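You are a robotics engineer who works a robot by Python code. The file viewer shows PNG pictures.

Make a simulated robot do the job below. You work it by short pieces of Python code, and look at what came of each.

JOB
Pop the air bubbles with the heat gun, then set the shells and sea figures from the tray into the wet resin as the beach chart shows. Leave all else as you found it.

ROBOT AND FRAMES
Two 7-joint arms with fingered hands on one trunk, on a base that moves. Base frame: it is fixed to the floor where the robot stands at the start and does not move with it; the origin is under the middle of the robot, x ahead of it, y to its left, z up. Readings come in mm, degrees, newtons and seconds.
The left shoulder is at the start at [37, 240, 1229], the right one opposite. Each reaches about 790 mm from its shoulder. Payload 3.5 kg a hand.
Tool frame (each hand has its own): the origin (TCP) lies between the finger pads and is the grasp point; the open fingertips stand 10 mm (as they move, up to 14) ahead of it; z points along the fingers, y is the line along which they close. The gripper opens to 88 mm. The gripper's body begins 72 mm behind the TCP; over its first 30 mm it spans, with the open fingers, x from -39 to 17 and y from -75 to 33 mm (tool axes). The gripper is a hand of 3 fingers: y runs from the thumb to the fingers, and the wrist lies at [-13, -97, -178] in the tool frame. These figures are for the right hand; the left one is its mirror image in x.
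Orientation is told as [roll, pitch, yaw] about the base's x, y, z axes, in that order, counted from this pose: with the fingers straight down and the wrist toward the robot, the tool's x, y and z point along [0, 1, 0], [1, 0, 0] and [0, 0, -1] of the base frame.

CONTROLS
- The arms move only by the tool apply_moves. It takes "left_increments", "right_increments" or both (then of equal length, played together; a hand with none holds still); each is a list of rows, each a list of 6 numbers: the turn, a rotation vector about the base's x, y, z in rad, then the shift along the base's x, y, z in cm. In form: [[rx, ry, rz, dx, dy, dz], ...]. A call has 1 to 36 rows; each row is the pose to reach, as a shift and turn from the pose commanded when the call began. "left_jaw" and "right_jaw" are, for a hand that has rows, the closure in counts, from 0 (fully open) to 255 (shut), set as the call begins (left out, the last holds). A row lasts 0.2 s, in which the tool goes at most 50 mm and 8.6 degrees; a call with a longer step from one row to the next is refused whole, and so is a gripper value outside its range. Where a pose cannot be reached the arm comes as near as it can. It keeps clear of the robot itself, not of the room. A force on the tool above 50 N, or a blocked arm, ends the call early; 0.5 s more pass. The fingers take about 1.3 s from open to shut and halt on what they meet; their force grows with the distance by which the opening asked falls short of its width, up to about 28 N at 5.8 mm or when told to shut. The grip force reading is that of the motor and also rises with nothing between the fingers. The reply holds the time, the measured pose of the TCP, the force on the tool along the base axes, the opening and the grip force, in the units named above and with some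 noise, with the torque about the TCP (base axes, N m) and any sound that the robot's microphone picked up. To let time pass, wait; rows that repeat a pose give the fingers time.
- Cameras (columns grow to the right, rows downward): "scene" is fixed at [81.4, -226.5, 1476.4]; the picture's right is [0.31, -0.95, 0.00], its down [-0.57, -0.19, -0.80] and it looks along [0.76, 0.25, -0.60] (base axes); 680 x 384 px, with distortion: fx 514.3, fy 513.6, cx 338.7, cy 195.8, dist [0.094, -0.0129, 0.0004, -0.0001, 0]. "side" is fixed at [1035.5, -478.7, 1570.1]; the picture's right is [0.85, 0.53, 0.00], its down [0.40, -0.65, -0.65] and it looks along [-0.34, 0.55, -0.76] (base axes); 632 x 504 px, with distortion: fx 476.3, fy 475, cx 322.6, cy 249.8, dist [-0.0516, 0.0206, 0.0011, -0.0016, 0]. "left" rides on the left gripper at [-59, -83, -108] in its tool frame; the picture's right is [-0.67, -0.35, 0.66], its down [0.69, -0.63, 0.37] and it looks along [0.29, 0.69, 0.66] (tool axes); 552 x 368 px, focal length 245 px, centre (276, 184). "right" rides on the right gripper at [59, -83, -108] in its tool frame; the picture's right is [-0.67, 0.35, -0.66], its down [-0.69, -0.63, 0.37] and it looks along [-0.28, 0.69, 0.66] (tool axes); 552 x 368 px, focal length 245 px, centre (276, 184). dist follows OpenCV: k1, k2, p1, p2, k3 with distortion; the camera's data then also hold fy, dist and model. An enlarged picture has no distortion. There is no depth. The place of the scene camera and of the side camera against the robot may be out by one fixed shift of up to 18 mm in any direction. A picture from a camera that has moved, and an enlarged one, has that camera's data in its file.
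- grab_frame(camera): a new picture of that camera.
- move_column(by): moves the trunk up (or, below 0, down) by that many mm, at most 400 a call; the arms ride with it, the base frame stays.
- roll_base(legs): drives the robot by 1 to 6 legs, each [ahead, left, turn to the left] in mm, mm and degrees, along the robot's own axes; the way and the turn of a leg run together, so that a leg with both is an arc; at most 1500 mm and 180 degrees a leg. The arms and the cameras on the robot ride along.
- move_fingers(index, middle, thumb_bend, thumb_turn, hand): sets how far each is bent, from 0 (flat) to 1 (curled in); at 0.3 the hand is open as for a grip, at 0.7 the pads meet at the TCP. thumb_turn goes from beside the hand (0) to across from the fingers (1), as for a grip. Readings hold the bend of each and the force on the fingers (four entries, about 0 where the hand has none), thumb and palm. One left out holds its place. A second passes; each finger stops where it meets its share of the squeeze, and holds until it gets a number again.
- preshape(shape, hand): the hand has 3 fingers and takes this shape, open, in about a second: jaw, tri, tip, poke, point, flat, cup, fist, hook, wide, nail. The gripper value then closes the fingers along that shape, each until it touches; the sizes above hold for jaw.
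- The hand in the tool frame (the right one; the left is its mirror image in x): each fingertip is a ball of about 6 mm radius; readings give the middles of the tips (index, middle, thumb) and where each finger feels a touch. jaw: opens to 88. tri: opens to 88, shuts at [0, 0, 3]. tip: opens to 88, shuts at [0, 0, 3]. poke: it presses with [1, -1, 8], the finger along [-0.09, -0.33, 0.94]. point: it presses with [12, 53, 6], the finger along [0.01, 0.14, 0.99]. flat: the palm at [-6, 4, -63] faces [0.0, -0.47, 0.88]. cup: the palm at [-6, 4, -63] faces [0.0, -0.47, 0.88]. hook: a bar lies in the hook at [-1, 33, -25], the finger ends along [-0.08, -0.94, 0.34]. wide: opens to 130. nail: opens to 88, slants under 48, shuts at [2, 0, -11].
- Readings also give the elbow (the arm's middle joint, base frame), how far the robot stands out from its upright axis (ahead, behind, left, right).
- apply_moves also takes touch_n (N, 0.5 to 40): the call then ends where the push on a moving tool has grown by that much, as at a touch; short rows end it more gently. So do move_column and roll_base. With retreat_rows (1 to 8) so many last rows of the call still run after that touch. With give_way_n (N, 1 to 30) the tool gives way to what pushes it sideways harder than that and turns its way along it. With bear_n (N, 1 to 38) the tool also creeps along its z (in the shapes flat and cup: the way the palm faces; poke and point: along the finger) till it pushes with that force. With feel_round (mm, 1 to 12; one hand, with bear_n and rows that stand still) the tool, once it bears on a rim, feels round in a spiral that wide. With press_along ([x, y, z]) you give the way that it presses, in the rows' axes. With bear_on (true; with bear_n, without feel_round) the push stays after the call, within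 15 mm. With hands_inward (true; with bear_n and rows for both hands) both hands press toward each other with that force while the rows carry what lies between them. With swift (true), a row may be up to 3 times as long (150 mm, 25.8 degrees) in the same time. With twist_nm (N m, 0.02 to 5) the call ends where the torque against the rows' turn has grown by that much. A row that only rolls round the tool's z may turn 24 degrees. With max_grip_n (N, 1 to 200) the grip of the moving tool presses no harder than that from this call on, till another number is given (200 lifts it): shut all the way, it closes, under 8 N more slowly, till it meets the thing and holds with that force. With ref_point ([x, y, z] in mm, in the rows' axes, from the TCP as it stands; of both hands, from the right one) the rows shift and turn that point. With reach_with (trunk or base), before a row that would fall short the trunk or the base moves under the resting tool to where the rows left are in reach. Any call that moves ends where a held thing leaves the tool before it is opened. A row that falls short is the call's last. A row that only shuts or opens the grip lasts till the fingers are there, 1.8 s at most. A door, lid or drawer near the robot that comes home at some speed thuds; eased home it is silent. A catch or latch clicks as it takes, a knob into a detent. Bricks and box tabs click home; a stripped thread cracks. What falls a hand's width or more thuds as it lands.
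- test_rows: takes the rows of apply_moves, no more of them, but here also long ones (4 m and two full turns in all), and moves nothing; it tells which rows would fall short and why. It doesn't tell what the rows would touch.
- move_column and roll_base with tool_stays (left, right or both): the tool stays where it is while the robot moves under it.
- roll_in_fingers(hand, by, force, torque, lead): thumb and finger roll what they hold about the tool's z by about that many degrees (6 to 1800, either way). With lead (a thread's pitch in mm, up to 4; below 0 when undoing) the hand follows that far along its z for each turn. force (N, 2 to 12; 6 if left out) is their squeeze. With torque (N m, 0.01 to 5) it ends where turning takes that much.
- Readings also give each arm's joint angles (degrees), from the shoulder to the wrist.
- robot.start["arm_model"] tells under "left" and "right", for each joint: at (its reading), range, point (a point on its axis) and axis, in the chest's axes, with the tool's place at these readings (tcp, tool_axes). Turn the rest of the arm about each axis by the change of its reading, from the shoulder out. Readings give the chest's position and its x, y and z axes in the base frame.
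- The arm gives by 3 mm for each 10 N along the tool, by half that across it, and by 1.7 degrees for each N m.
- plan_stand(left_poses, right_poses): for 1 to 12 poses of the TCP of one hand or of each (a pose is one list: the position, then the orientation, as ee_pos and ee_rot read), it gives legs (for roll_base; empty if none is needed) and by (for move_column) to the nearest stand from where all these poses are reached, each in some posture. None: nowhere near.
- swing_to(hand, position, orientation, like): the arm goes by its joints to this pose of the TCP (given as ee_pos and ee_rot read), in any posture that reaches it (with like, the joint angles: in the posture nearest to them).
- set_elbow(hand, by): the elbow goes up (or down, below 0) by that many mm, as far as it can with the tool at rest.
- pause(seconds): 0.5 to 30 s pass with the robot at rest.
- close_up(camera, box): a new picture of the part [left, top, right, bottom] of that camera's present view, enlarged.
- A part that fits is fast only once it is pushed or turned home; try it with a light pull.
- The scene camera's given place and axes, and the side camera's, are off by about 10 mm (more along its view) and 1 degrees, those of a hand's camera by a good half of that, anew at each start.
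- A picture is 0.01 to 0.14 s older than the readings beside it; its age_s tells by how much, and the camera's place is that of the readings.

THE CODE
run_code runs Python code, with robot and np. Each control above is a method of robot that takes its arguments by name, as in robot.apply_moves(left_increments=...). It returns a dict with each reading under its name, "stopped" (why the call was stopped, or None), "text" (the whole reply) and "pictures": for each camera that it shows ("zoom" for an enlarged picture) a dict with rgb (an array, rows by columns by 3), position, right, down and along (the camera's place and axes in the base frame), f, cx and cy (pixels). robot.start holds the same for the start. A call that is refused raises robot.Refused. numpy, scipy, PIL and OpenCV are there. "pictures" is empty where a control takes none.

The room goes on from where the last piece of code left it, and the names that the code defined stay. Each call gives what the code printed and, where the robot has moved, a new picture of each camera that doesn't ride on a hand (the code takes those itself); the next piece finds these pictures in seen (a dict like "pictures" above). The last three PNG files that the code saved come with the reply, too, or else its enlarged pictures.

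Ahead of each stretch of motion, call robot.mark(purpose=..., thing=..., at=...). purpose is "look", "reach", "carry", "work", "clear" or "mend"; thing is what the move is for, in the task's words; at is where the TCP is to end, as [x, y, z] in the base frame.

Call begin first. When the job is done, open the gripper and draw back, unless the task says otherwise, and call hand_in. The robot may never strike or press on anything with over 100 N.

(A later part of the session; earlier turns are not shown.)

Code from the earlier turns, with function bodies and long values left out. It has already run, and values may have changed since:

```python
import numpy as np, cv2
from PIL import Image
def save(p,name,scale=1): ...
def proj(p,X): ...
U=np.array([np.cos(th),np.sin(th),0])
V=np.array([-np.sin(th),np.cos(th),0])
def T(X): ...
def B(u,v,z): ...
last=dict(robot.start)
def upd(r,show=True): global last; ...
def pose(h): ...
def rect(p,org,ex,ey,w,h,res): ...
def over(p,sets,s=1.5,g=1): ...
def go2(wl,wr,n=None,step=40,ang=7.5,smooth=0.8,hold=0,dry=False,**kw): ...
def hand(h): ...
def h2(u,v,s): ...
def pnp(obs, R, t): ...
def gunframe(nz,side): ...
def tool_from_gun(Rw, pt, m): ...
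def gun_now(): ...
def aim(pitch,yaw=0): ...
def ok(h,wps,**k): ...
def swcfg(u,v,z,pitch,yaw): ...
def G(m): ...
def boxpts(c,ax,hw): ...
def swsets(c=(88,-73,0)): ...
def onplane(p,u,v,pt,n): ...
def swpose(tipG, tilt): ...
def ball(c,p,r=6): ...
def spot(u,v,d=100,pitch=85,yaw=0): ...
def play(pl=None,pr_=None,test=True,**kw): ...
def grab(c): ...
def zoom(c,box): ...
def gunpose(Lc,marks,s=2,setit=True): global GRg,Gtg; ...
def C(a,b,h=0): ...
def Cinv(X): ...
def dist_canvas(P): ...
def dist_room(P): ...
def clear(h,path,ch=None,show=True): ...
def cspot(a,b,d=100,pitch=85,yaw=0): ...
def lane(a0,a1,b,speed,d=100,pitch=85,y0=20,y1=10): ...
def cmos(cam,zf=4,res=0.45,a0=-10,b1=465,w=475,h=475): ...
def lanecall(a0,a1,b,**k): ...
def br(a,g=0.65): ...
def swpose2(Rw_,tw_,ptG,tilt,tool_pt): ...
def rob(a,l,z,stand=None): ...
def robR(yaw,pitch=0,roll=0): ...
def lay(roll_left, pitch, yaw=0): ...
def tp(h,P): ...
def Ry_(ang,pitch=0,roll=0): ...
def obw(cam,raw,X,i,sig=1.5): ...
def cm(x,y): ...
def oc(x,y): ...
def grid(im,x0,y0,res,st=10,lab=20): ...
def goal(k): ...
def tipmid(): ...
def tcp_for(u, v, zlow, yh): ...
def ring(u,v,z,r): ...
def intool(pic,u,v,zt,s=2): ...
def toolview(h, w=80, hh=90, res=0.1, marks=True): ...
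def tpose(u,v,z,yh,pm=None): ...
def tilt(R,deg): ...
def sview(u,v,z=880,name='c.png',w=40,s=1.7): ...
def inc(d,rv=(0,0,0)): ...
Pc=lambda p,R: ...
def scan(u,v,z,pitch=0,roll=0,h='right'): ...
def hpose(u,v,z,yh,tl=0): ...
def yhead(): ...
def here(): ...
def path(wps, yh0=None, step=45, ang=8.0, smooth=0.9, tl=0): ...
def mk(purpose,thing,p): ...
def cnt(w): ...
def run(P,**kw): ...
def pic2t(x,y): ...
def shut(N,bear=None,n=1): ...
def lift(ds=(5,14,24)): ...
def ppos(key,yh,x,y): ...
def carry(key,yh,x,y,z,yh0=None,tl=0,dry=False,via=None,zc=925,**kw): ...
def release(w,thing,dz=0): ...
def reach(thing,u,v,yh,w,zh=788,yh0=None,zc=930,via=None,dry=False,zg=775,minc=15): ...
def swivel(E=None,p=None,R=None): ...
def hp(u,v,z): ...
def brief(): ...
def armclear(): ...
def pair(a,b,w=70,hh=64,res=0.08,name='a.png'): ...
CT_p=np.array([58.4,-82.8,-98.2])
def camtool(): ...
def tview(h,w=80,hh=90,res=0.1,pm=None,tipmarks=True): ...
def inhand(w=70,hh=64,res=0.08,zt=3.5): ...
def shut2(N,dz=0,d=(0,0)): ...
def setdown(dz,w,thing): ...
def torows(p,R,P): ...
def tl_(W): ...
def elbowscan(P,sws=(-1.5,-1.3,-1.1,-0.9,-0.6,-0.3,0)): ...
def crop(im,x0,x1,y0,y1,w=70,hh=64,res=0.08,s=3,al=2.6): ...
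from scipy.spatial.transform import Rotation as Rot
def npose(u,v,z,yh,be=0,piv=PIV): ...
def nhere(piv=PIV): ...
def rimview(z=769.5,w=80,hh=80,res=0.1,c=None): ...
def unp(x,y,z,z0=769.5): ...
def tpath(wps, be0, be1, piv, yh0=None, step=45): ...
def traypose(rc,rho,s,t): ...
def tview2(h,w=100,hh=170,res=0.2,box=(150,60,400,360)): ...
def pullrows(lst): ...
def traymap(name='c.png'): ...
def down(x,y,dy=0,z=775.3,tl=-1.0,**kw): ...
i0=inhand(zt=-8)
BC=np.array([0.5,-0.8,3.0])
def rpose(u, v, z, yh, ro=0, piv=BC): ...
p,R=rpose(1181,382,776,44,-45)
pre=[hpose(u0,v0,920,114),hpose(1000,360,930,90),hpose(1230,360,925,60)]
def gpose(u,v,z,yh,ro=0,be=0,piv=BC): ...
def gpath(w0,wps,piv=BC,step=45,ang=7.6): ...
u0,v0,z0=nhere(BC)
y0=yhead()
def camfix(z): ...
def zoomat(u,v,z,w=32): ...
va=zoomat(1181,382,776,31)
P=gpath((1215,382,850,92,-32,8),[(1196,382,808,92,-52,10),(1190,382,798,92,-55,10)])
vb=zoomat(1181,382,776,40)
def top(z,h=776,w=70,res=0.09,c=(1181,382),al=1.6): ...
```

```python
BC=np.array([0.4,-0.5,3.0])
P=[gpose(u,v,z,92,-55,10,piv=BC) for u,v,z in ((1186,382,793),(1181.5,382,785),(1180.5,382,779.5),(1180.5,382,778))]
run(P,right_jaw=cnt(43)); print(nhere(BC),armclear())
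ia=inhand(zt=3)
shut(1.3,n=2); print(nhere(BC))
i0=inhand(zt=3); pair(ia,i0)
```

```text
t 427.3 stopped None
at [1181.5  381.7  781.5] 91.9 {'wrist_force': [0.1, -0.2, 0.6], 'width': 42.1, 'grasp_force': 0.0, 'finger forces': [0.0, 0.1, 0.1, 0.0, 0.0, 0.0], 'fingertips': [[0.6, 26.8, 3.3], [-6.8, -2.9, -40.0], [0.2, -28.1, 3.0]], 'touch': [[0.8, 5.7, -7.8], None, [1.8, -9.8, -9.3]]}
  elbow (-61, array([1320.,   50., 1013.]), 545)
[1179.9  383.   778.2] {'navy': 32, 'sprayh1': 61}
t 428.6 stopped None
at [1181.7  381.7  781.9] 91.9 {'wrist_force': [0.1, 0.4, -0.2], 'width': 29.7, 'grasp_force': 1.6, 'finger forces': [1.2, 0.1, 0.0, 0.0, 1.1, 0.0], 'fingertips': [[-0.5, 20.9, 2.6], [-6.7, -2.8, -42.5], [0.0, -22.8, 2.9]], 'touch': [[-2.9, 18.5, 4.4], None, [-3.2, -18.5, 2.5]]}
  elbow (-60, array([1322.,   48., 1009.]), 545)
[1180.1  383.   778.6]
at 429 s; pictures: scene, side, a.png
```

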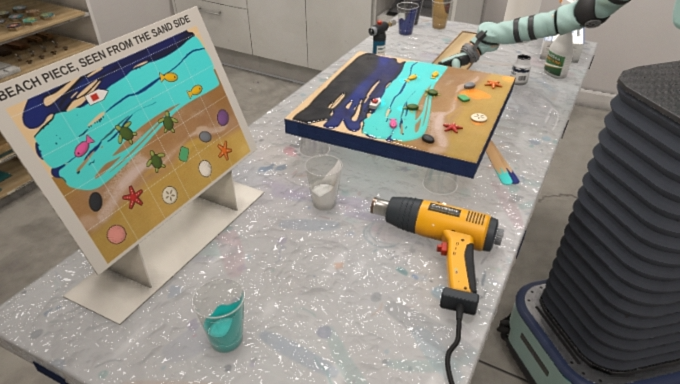

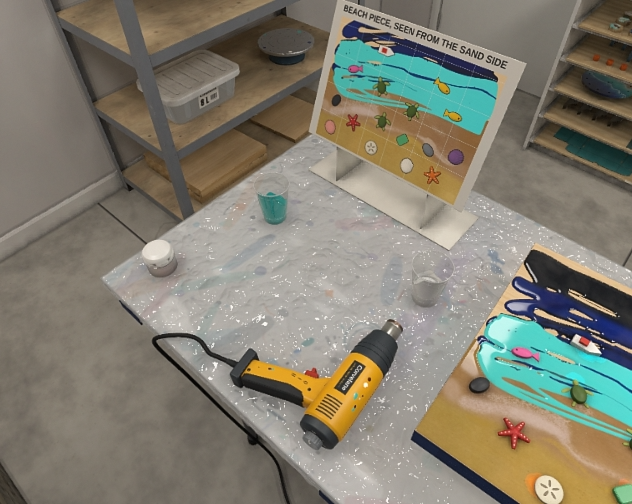

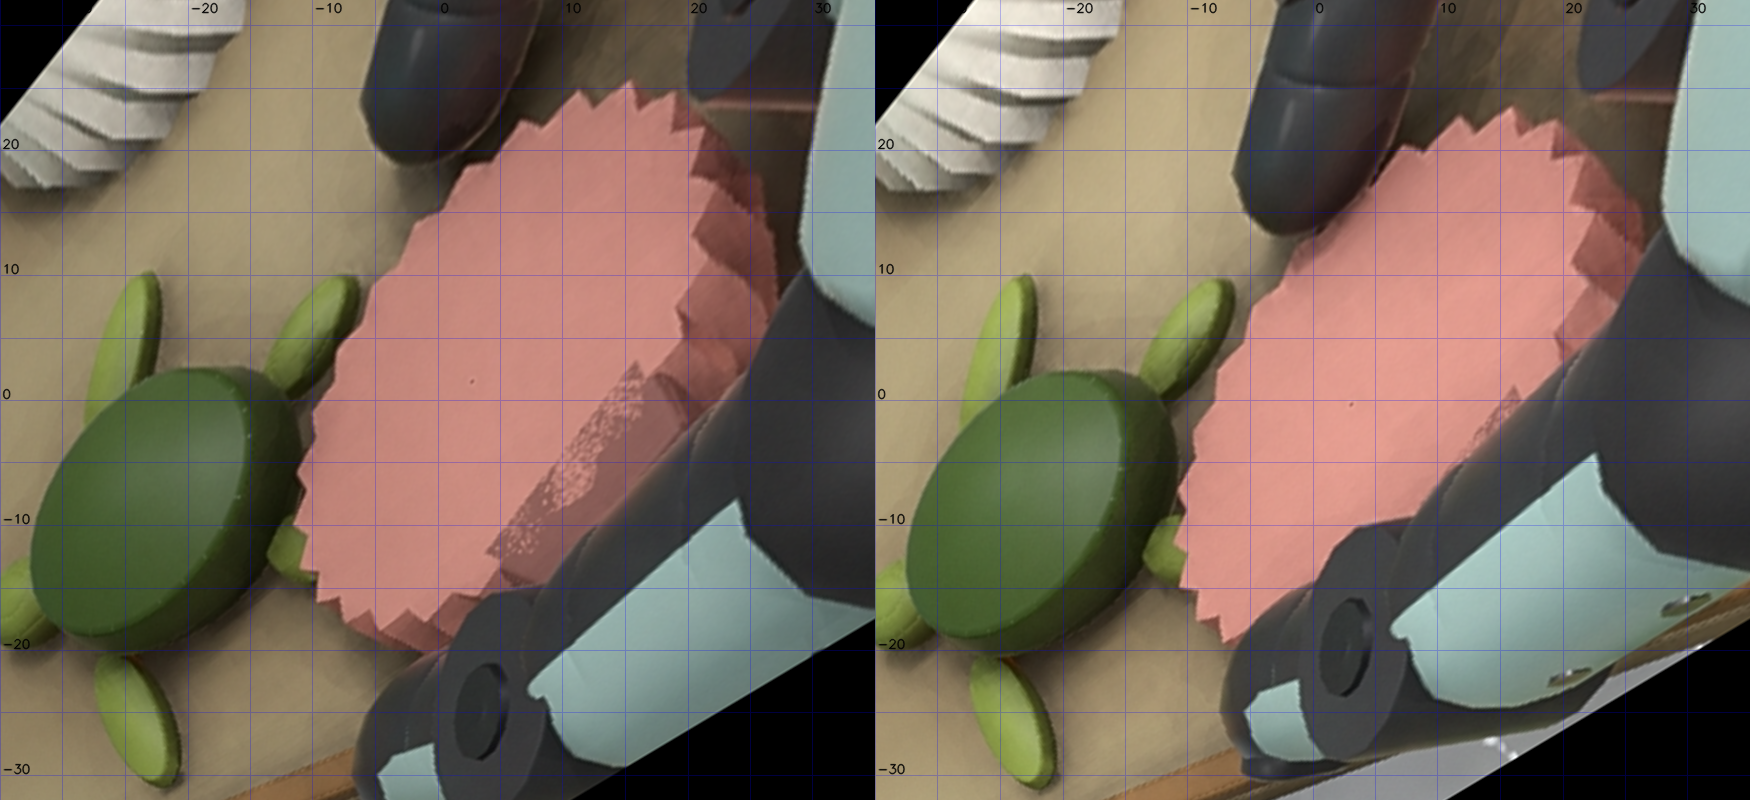

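```python
u,v,z=nhere(BC)
run([gpose(u,v,z,92,-55,10,piv=BC),gpose(u+0.6,v,z-1.2,92,-55,9,piv=BC),gpose(u+1.2,v,z-2.9,92,-55,8,piv=BC)],right_jaw=cnt(41)); print(nhere(BC),armclear())
shut(1.3,n=2); print(nhere(BC))
i1=inhand(zt=3); pair(i0,i1)
```

```text
t 429.6 stopped None
at [1184.1  380.8  779.2] 92.0 {'wrist_force': [-0.1, -1.2, 2.4], 'width': 38.2, 'grasp_force': 0.2, 'finger forces': [2.7, 0.0, 0.1, 0.0, 0.0, 0.0], 'fingertips': [[1.2, 24.9, 3.8], [-6.7, -2.8, -42.5], [0.3, -28.4, 3.0]], 'touch': [[-3.0, 25.8, 9.7], None, None]}
  elbow (-60, array([1320.,   48., 1007.]), 548)
[1182.5  382.2  775.9] {'navy': 25, 'sprayh1': 60}
t 430.6 stopped None
at [1184.   382.5  779.2] 91.9 {'wrist_force': [1.3, 1.1, 3.6], 'width': 32.6, 'grasp_force': 1.6, 'finger forces': [3.3, 0.0, 0.1, 0.1, 1.2, 0.1], 'fingertips': [[0.8, 24.2, 4.2], [-7.2, -3.3, -41.5], [0.0, -21.8, 2.6]], 'touch': [[-2.8, 24.4, 7.4], None, [-2.7, -17.5, 3.5]]}
  elbow (-60, array([1320.,   48., 1007.]), 549)
[1182.4  383.9  775.9]
at 431 s; pictures: scene, side, a.png
```

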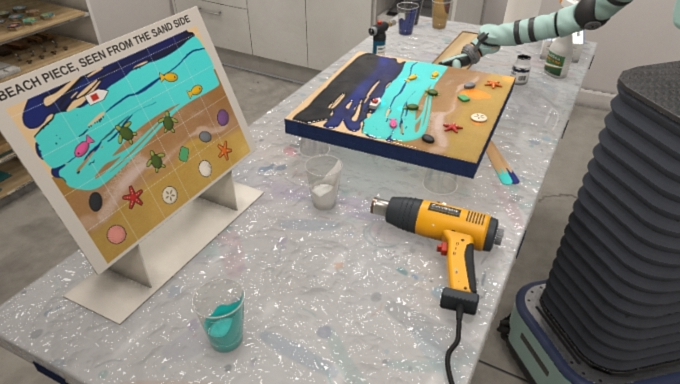

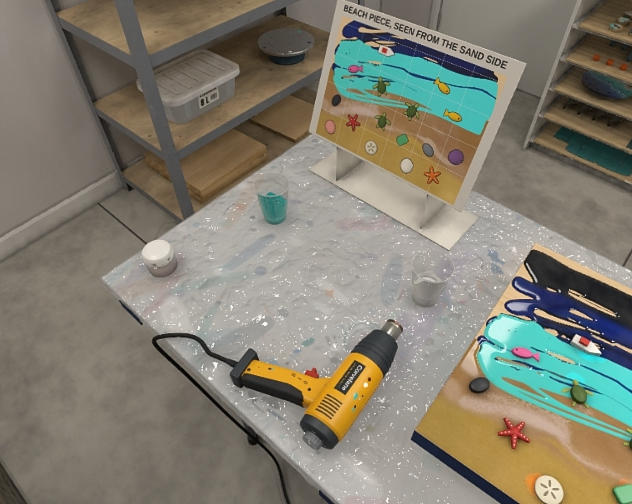

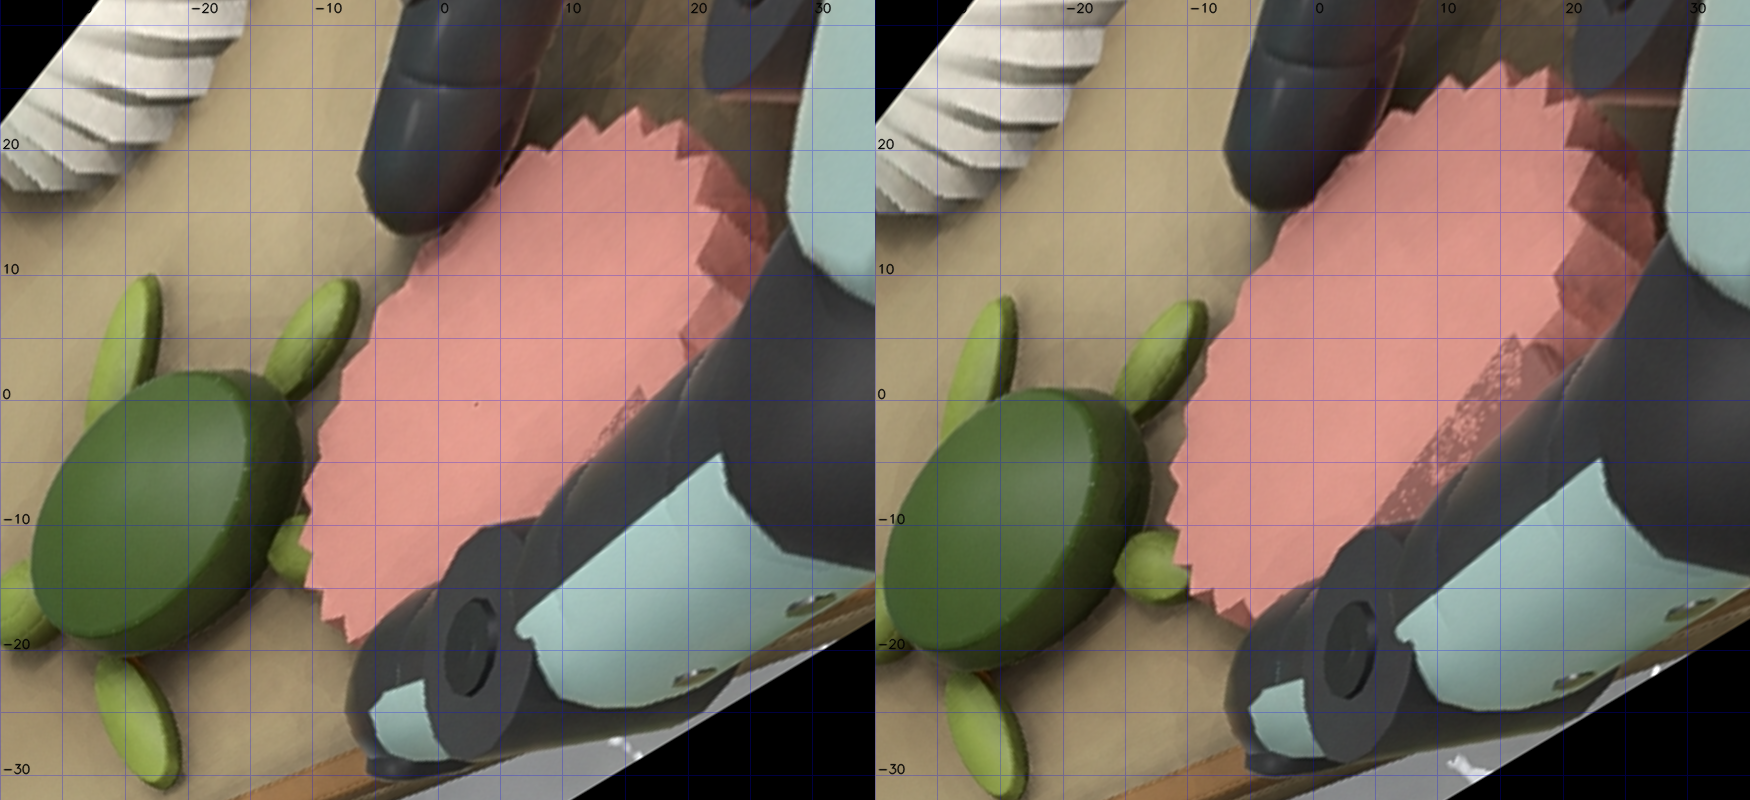

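```python
u,v,z=nhere(BC)
run([gpose(u,v,z+0.5,92,-55,8,piv=BC),gpose(u-0.2,v-0.5,775.4,92,-55,4,piv=BC),gpose(u-0.4,v-0.8,774.3,92,-55,0.5,piv=BC)],right_jaw=cnt(42)); print(nhere(BC),armclear())
shut(1.3,n=2); print(nhere(BC))
i2=inhand(zt=3); pair(i1,i2)
```

```text
t 431.7 stopped None
at [1184.1  380.7  777.5] 92.4 {'wrist_force': [-0.1, -0.1, 0.0], 'width': 41.5, 'grasp_force': 0.0, 'finger forces': [0.0, 0.0, 0.1, 0.0, 0.3, 0.0], 'fingertips': [[0.7, 27.2, 4.0], [-7.2, -3.3, -41.5], [1.5, -28.1, 3.2]], 'touch': [None, None, [-3.0, -23.5, 6.1]]}
  elbow (-56, array([1315.,   36.,  995.]), 548)
[1182.5  382.5  774.4] {'table': 63, 'navy': 10, 'spray': 61, 'sprayh1': 63}
t 432.8 stopped None
at [1183.6  381.1  777.5] 92.4 {'wrist_force': [0.3, 1.1, 1.2], 'width': 32.9, 'grasp_force': 1.3, 'finger forces': [1.6, 0.1, 0.1, 0.0, 1.3, 0.0], 'fingertips': [[0.3, 19.2, 2.9], [-7.2, -3.3, -41.5], [0.3, -25.9, 1.8]], 'touch': [[-2.5, 15.9, 2.1], None, [-3.0, -25.1, 5.0]]}
  elbow (-54, array([1309.,   35.,  994.]), 548)
[1182.   382.9  774.4]
at 433 s; pictures: scene, side, a.png
```

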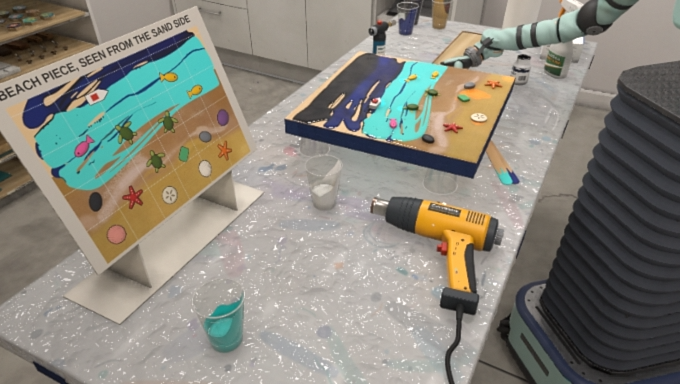

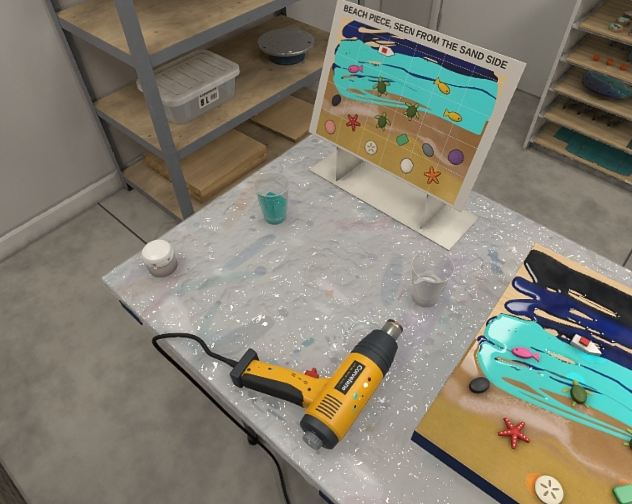

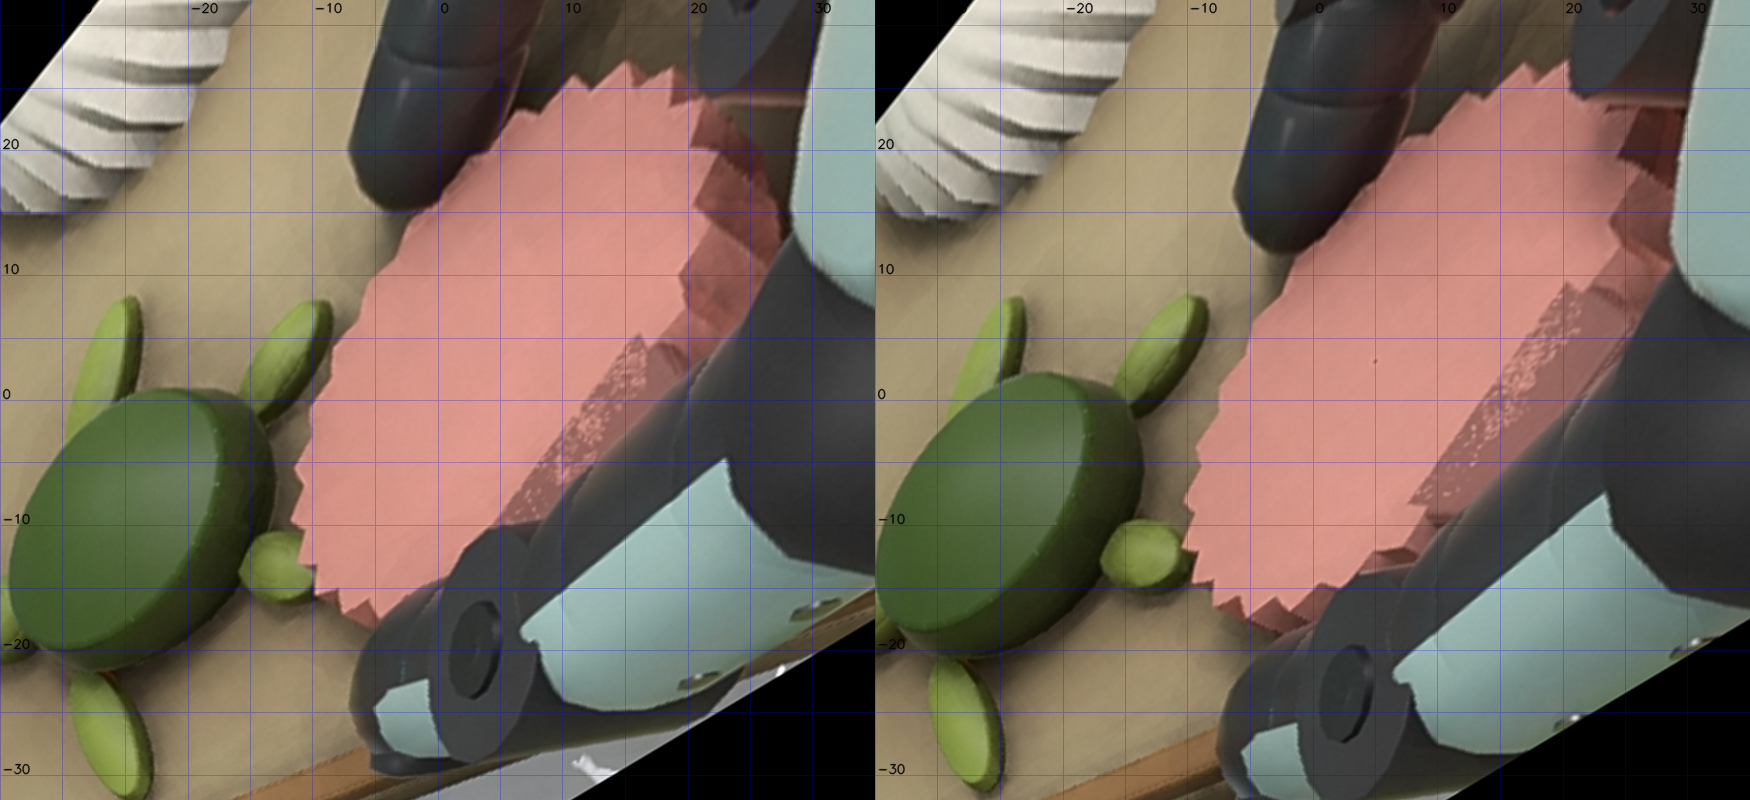

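```python
u,v,z=nhere(BC)
run([gpose(u,v+0.5,z+1.0,92,-54,2,piv=BC),gpose(u+3,v+1.5,775.6,92,-52,4,piv=BC),gpose(u+6.5,v+2.5,775.4,92,-50,4.5,piv=BC)],right_jaw=cnt(43)); print(nhere(BC),armclear())
ia=inhand(zt=3)
shut(1.3,n=2); print(nhere(BC))
i3=inhand(zt=3); pair(ia,i3)
def contacts():
    R=pose('right')[1]
    for k in (0,2):
        t=last['right_touch'][k]
        if t is None: continue
        d=np.array(t)-np.array(last['right_fingertips'][k]); w=R@d; print(k,d.round(1),'world',round(w@U,1),round(w@V,1),round(w[2],1))
contacts()
```

```text
t 433.9 stopped None
at [1189.7  381.6  778.3] 92.2 {'wrist_force': [-1.0, 0.3, 2.1], 'width': 42.7, 'grasp_force': 0.1, 'finger forces': [1.9, 0.0, 0.1, 0.0, 0.1, 0.0], 'fingertips': [[-0.1, 27.3, 2.8], [-6.8, -3.6, -40.3], [-0.3, -28.3, 1.8]], 'touch': [[-4.1, 27.9, 8.8], None, None]}
  elbow (-61, array([1327.,   36., 1009.]), 539)
[1188.4  383.2  775. ] {'navy': 27, 'sprayh1': 55}
t 435.0 stopped None
at [1190.   381.6  778.2] 92.2 {'wrist_force': [-0.4, -1.6, 1.9], 'width': 34.5, 'grasp_force': 1.5, 'finger forces': [1.9, 0.0, 0.0, 0.1, 1.2, 0.0], 'fingertips': [[0.9, 23.0, 3.5], [-7.2, -2.9, -41.0], [0.0, -23.8, 2.8]], 'touch': [[-2.2, 20.6, 6.4], None, [-2.0, -20.5, 4.1]]}
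  elbow (-61, array([1327.,   36., 1009.]), 539)
[1188.6  383.2  774.9]
0 [-3.1 -2.4  2.9] world -0.1 -2.7 -4.1
2 [-2.   3.3  1.3] world 0.2 3.1 -2.6
at 435 s; pictures: scene, side, a.png
```

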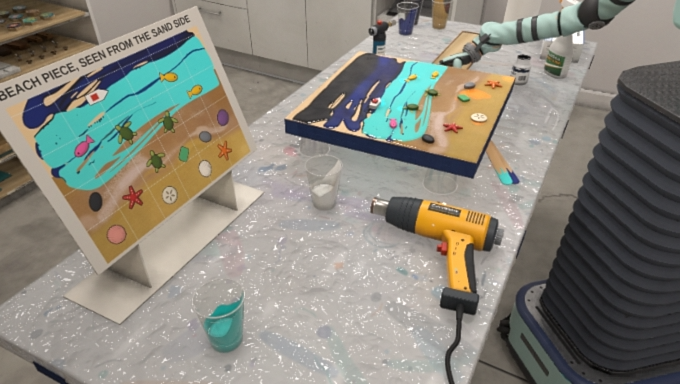

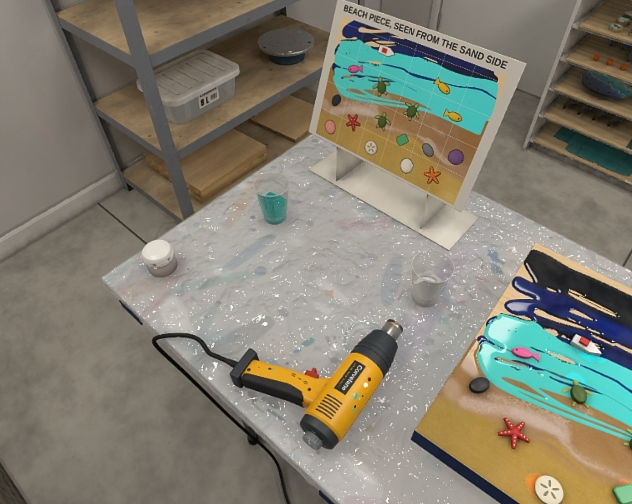

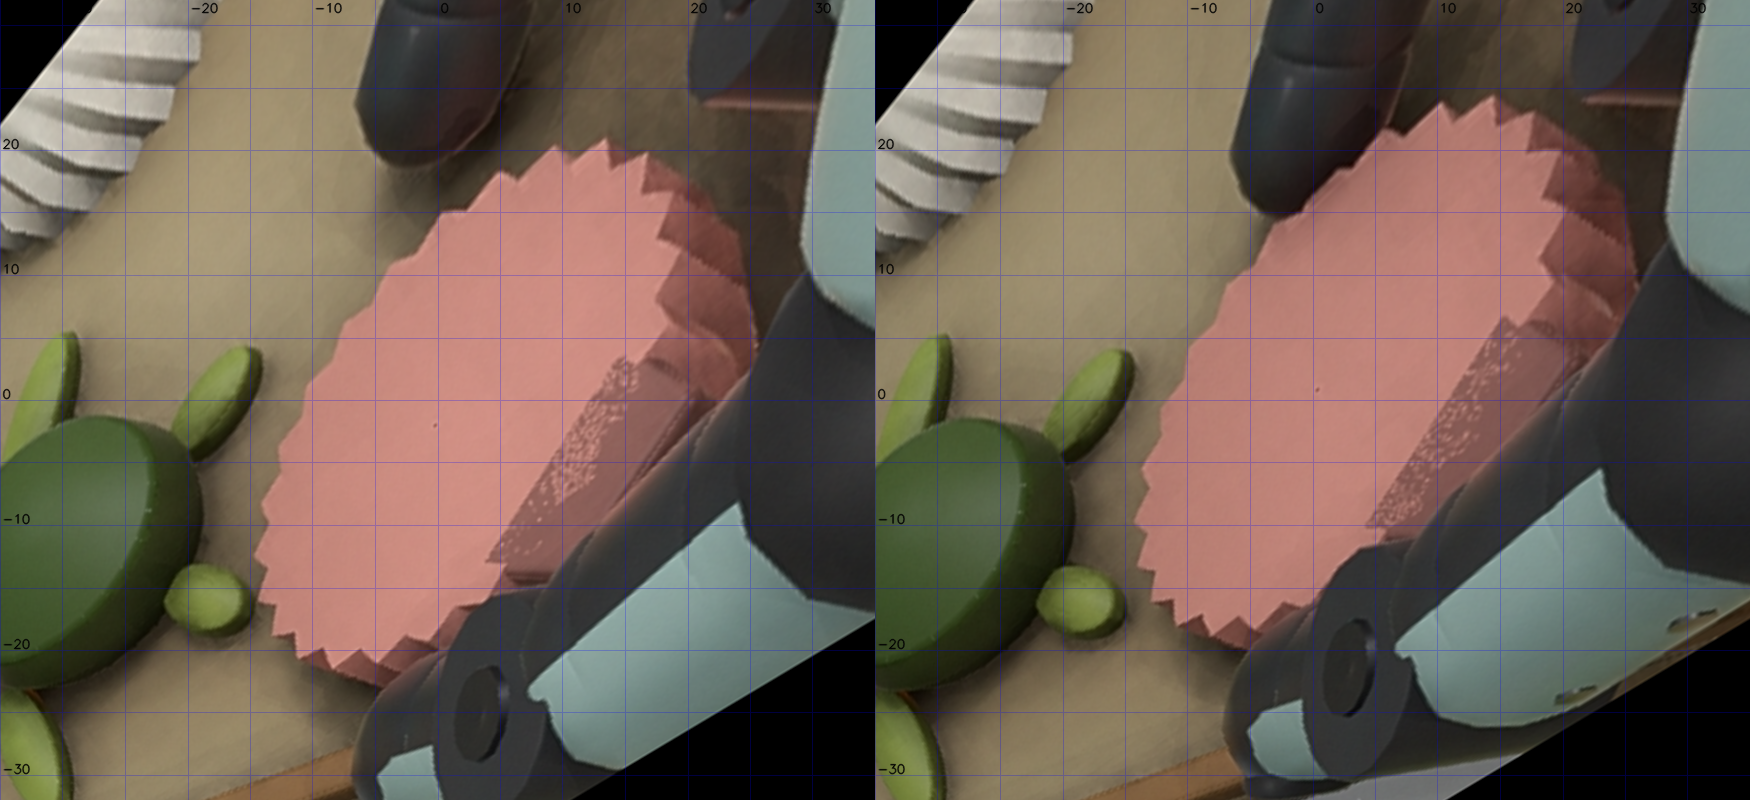

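```python
u,v,z=nhere(BC)
P=gpath((u,v,z,92,-50,4.5),[(u+14,v+6,z+0.6,112,-38,3),(1228,396,z+1.2,140,-16,0)],piv=BC)
clear('right',P); print(len(P)); mk('mend','pink shell',P[-1][0]); run(P); print(nhere(BC),armclear()); contacts()
i4=inhand(zt=3); pair(i3,i4)
vc=zoomat(1228,396,774,48); Image.fromarray(top(vc,774,c=(1228,396),w=80,res=0.1,al=1.3)).save('b.png')
```

```text
right {'wrist': (47, 'navy', 0), 'flange': (48, 'table', 0), 'cam': (110, 'navy', 8), 'knuckles': (41, 'table', 0), 'forearm(low elbow)': (30, 'navy', 0), 'elbow(low)': (64, 'sprayh1', 0)}
9
t 436.8 stopped stopped in row 7 (right hand): the held thing left the tool; the commanded pose is now the measured one
at [1213.5  392.6  778.7] 123.6 {'wrist_force': [-0.7, -0.6, -0.6], 'width': 29.2, 'grasp_force': 1.0, 'finger forces': [0.1, 0.0, 0.0, 0.1, 0.6, 0.0], 'fingertips': [[-0.1, 20.3, 3.1], [-7.2, -2.9, -41.0], [0.4, -21.3, 3.4]], 'touch': [None, None, [-3.0, -20.4, 7.4]]}
  elbow (-60, array([1307.,  109., 1042.]), 568)
[1212.4  394.1  775.3] {}
2 [-3.4  0.9  4. ] world 0.5 1.2 -5.2
at 437 s; pictures: scene, side, a.png, b.png
```

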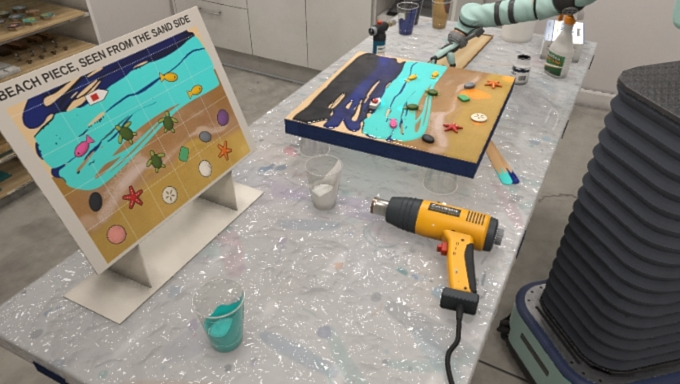

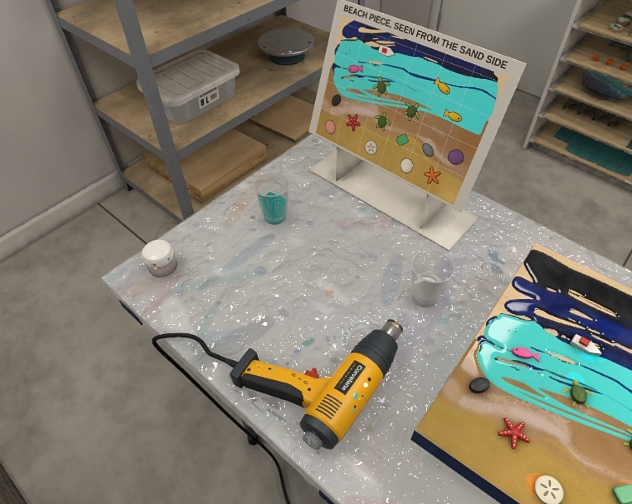

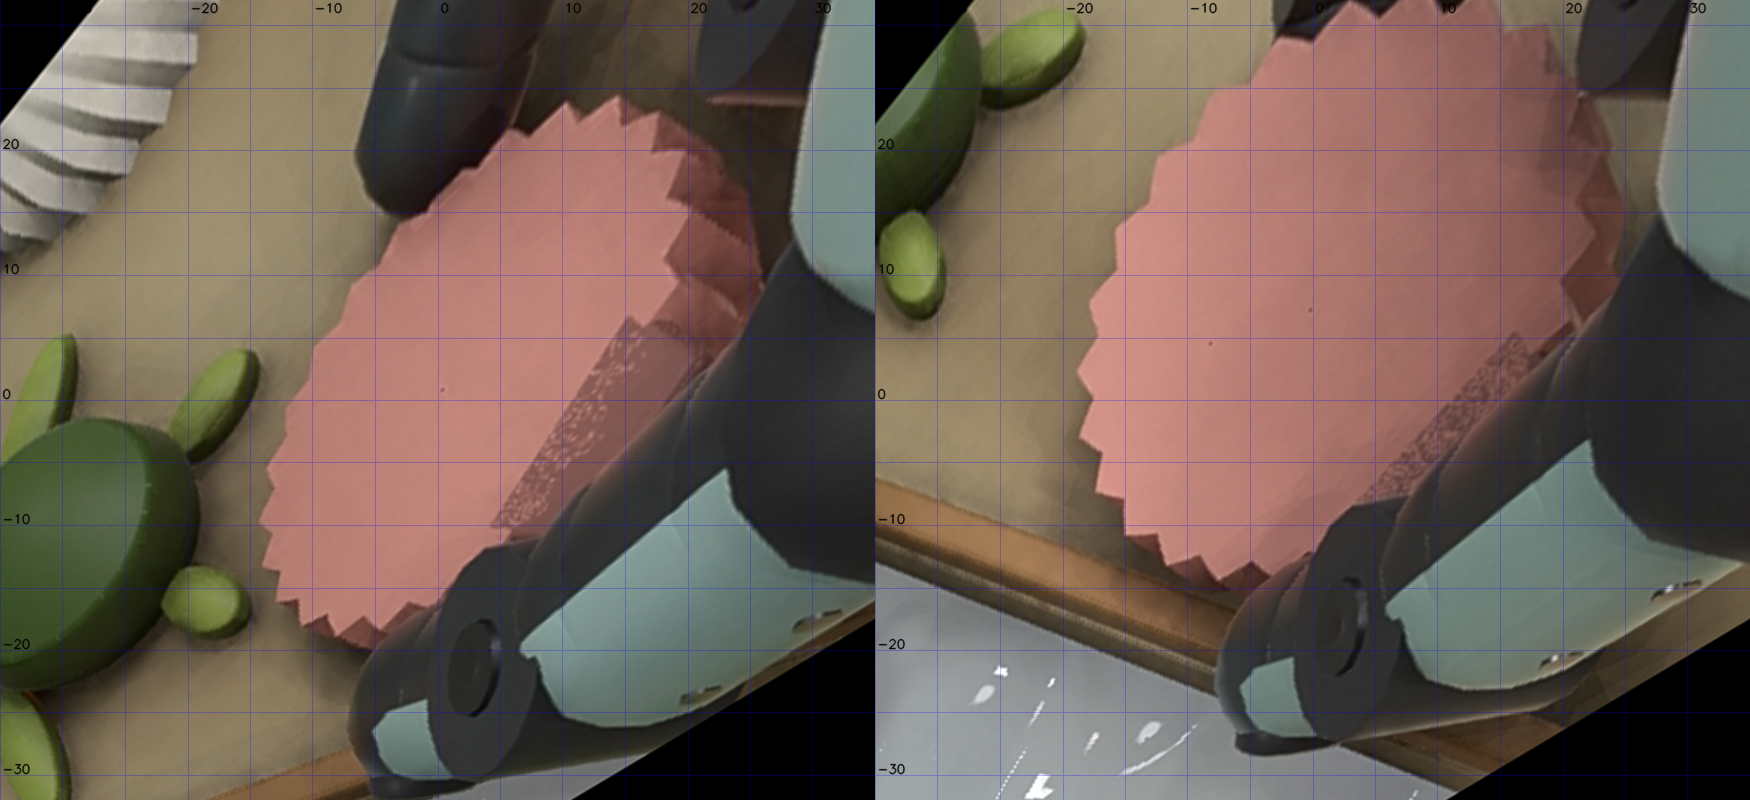

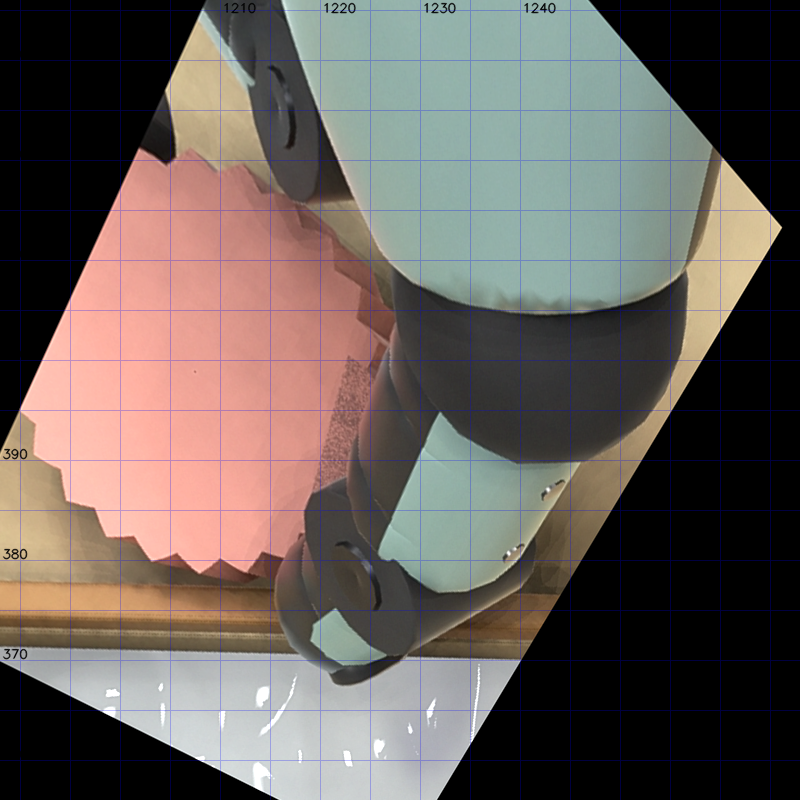

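```python
traymap('a.png')
f0=camfix(grab('right')); save(f0,'b.png',2.0)
m=rect(f0,B(1100,510,767),U,-V,200,160,0.2); Image.fromarray(grid(m,1100,510,0.2,st=10,lab=20)).save('c.png')
R=pose('right')[1]; print(np.degrees(np.arcsin(-R[2,0])),np.degrees(np.arcsin(-R[2,1])))
```

```text
-28.68452267177296 1.8000000000000045
at 437 s; pictures: a.png, b.png, c.png
```

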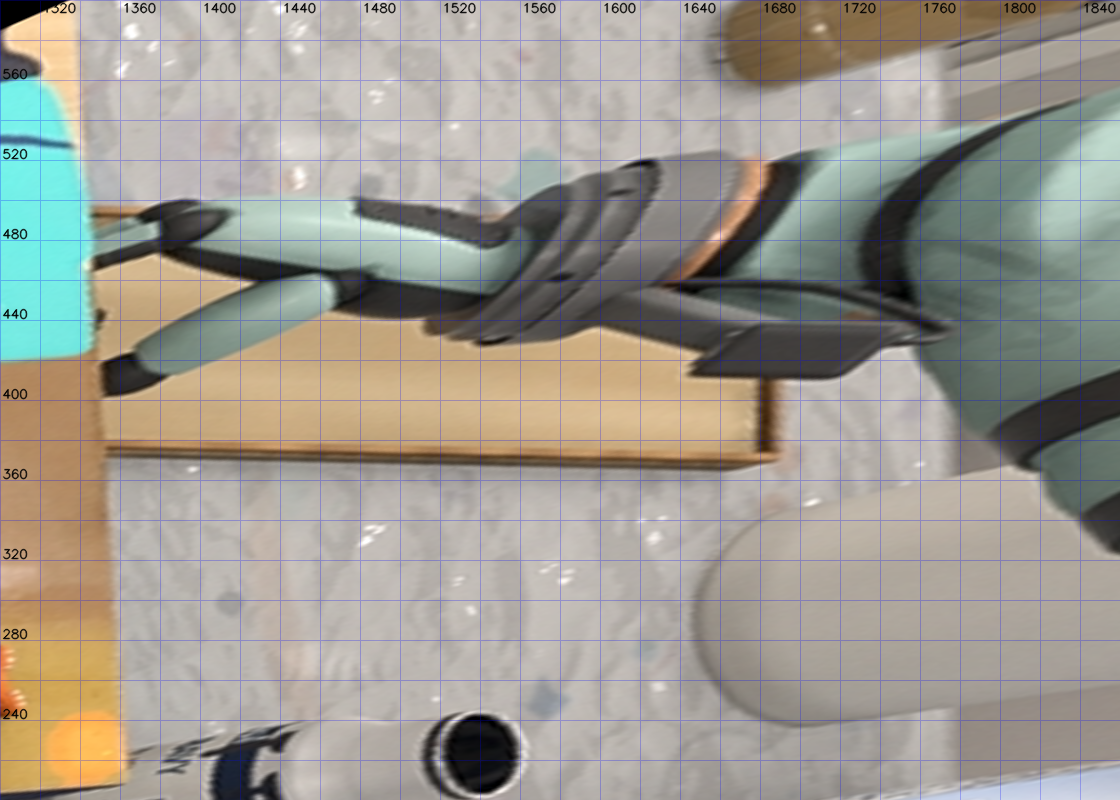

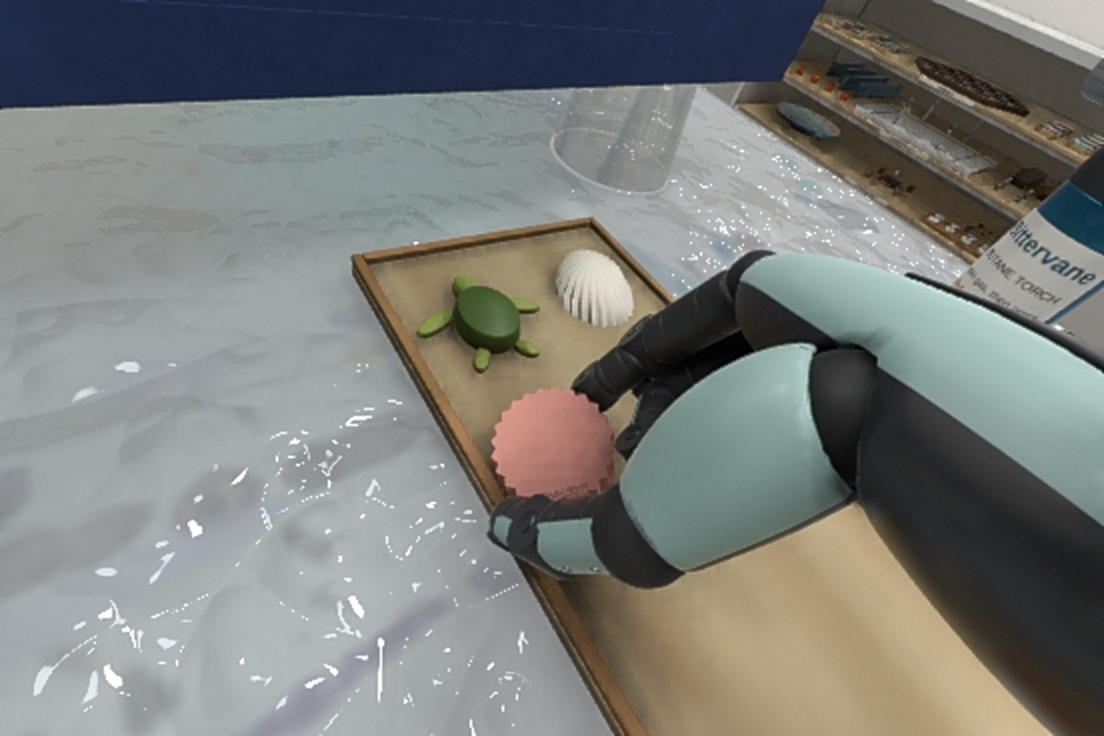

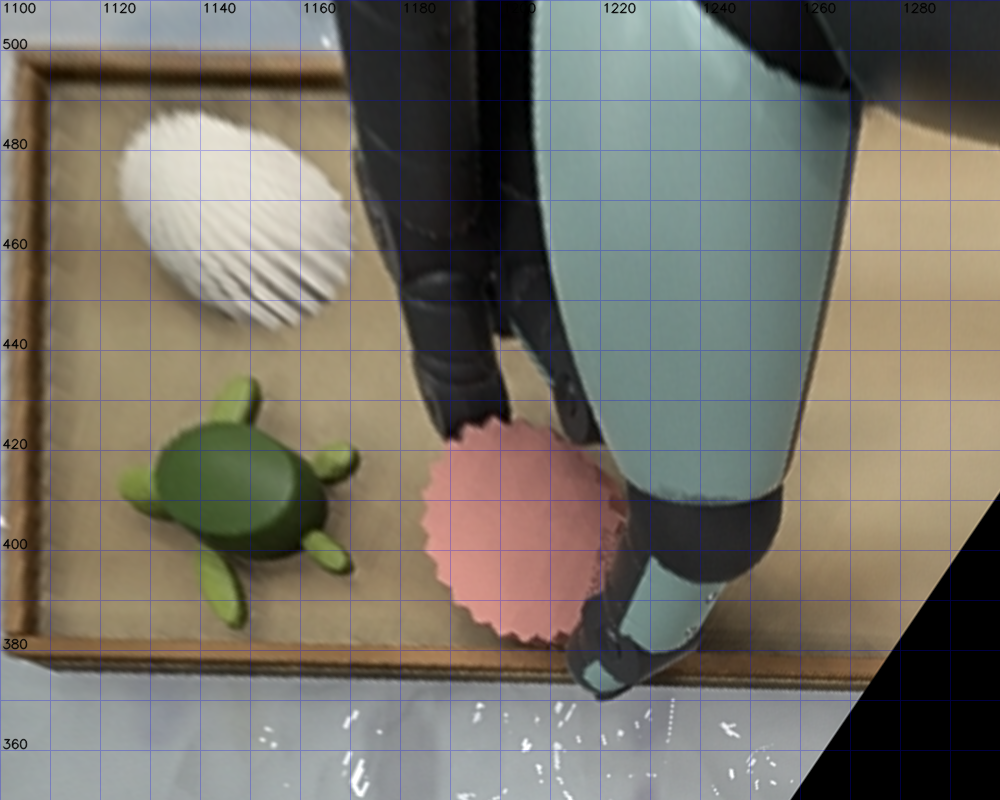

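```python
pre=[(1230,400,800,110),(1290,392,790,90),(1230,380,925,85)]
g=goal('T3'); print(g)
for yh in (4,15,25,35,45):
    print(yh,end=' '); tl_(pre+[(1000,300,925,yh+20),(g[0],g[1],925,yh),(g[0],g[1],883,yh)])
for yh in (184,):
    print(yh,end=' '); tl_(pre+[(1000,300,925,150),(g[0],g[1],925,yh),(g[0],g[1],883,yh)])
for w in [(1288,392,777,270),(1288,392,777,230),(1288,392,777,200),(1288,448,762,0),(1288,448,762,10),(1344,382,776,165),(1262,381,762,46),(1355,447,762,66),(1355,447,762,156)]:
    print(w,end=' '); tl_([(1230,400,800,110),(w[0],w[1],800,(110+w[3])/2),w])
print([ (np.round(r_,0).tolist()) for r_ in robot.start['arm_model']['right']['range']])
```

```text
(np.float64(858.2588668803164), np.float64(266.72242601006593), 94.05)
4 right hand would fall short: row 5, 6 (row 5: the arm would meet the robot's body; short by 66.0 mm and 9.0 degrees; another posture of the arm reaches the last pose; with reach_with the robot looks for a place from which the rows are in reach)
15 right hand would fall short: row 5 (row 5: the arm would meet the robot's body; short by 35.0 mm and 5.0 degrees; another posture of the arm reaches the last pose; with reach_with the robot looks for a place from which the rows are in reach)
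25 every row is in reach
35 every row is in reach
45 every row is in reach
184 every row is in reach
(1288, 392, 777, 270) right hand would fall short: row 2, 3 (row 2: the arm is stretched; short by 3.0 mm and 4.0 degrees; the last pose is in reach with the trunk moved by -150.0 mm; with reach_with the robot looks for a place from which the rows are in reach)
(1288, 392, 777, 230) right hand would fall short: row 3 (row 3: the arm is stretched; short by 19.0 mm and 48.0 degrees; the last pose is in reach with the trunk moved by -200.0 mm; with reach_with the robot looks for a place from which the rows are in reach)
(1288, 392, 777, 200) right hand would fall short: row 3 (row 3: the arm is stretched; short by 11.0 mm and 20.0 degrees; the last pose is in reach with the trunk moved by -150.0 mm; with reach_with the robot looks for a place from which the rows are in reach)
(1288, 448, 762, 0) every row is in reach
(1288, 448, 762, 10) every row is in reach
(1344, 382, 776, 165) every row is in reach
(1262, 381, 762, 46) every row is in reach
(1355, 447, 762, 66) every row is in reach
(1355, 447, 762, 156) right hand would fall short: row 3 (row 3: the arm is stretched; short by 38.0 mm and 23.0 degrees; the last pose is in reach with the trunk moved by -150.0 mm; with reach_with the robot looks for a place from which the rows are in reach)
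[[-66.0, 170.0], [-23.0, 147.0], [-147.0, 147.0], [2.0, 144.0], [-164.0, 164.0], [-164.0, 164.0], [-172.0, 172.0]]
at 437 s; pictures: scene, side
```

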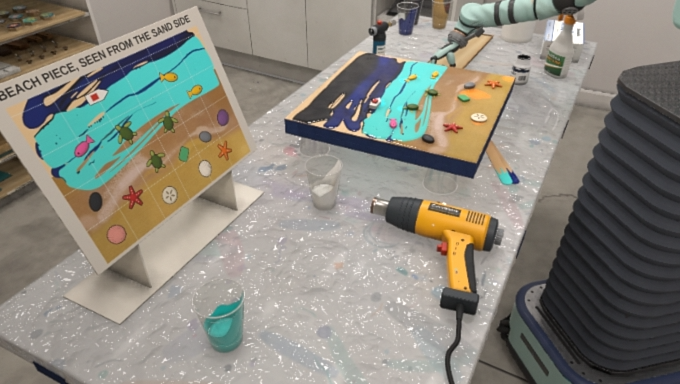

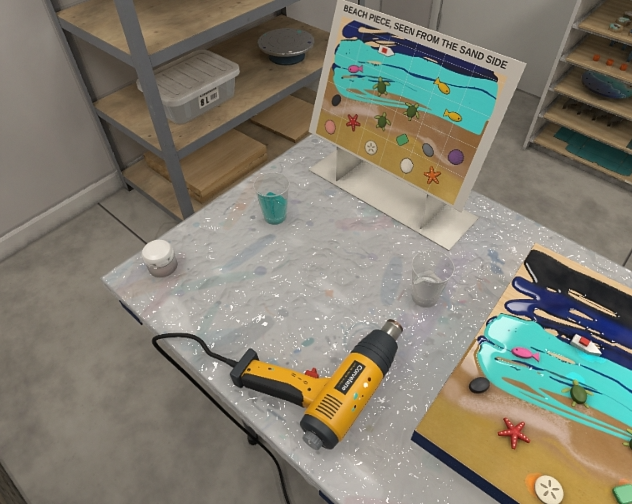

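```python
u,v,z=nhere(BC); y0=yhead()
mk('clear','pink shell',gpose(u,v,795,y0,-25)[0])
run([gpose(u,v,z+0.5,y0,-28.5,1.8),gpose(u,v,z+3,y0,-28,1.5),gpose(u+3,v,z+13,y0-2,-25,1)],right_jaw=cnt(52))
mk('reach','tray',gpose(1264,402,773,88)[0])
P=gpath((u+3,v,z+13,y0-2,-25,1),[(u+22,v+3,800,112,-15,0),(1262,402,792,92,-2,0),(1264,402,775,88,0,0)])
run(P,right_jaw=cnt(22)); print(nhere(BC),armclear())
r=upd(robot.apply_moves(right_increments=[[0]*6]*2,bear_n=6)); brief(); print(nhere(BC))
f0=camfix(grab('right')); m=rect(f0,B(1130,510,767),U,-V,200,160,0.2); Image.fromarray(grid(m,1130,510,0.2,st=10,lab=20)).save('c.png')
```

```text
t 438.1 stopped None
at [1216.5  392.9  792.8] 122.0 {'wrist_force': [-0.5, 0.3, -1.2], 'width': 52.9, 'grasp_force': 0.0, 'finger forces': [0.0, 0.0, 0.0, 0.1, 0.0, 0.1], 'fingertips': [[0.2, 31.3, 3.1], [-7.7, -3.0, -39.7], [0.7, -33.6, 2.8]], 'touch': [None, None, [-3.0, -20.4, 7.4]]}
  elbow (-63, array([1327.,   90., 1043.]), 549)
t 439.8 stopped None
at [1261.8  402.   776.4] 88.1 {'wrist_force': [-0.3, 0.0, 1.8], 'width': 20.5, 'grasp_force': 0.1, 'finger forces': [0.1, 0.1, 0.0, 0.0, 1.2, 0.1], 'fingertips': [[-0.4, 16.9, 3.8], [-7.9, -2.3, -39.9], [-0.4, -16.7, 2.0]], 'touch': [None, None, [3.6, -22.2, 6.7]]}
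  elbow (-67, array([1354.,   38., 1031.]), 482)
[1263.4  403.9  773.4] {'sprayh1': 49}
t 440.6 stopped None
at [1261.2  401.7  775.5] 88.2 {'wrist_force': [-0.1, 0.7, 2.5], 'width': 23.3, 'grasp_force': 0.0, 'finger forces': [2.5, 0.1, 0.0, 0.0, 0.6, 0.1], 'fingertips': [[-0.3, 17.2, 2.5], [-7.9, -2.3, -39.9], [0.0, -16.3, 2.0]], 'touch': [[3.3, 18.6, 9.8], None, [3.4, -23.3, 6.2]]}
  elbow (-67, array([1349.,   40., 1034.]), 483)
[1262.9  403.6  772.5]
at 441 s; pictures: scene, side, c.png
```

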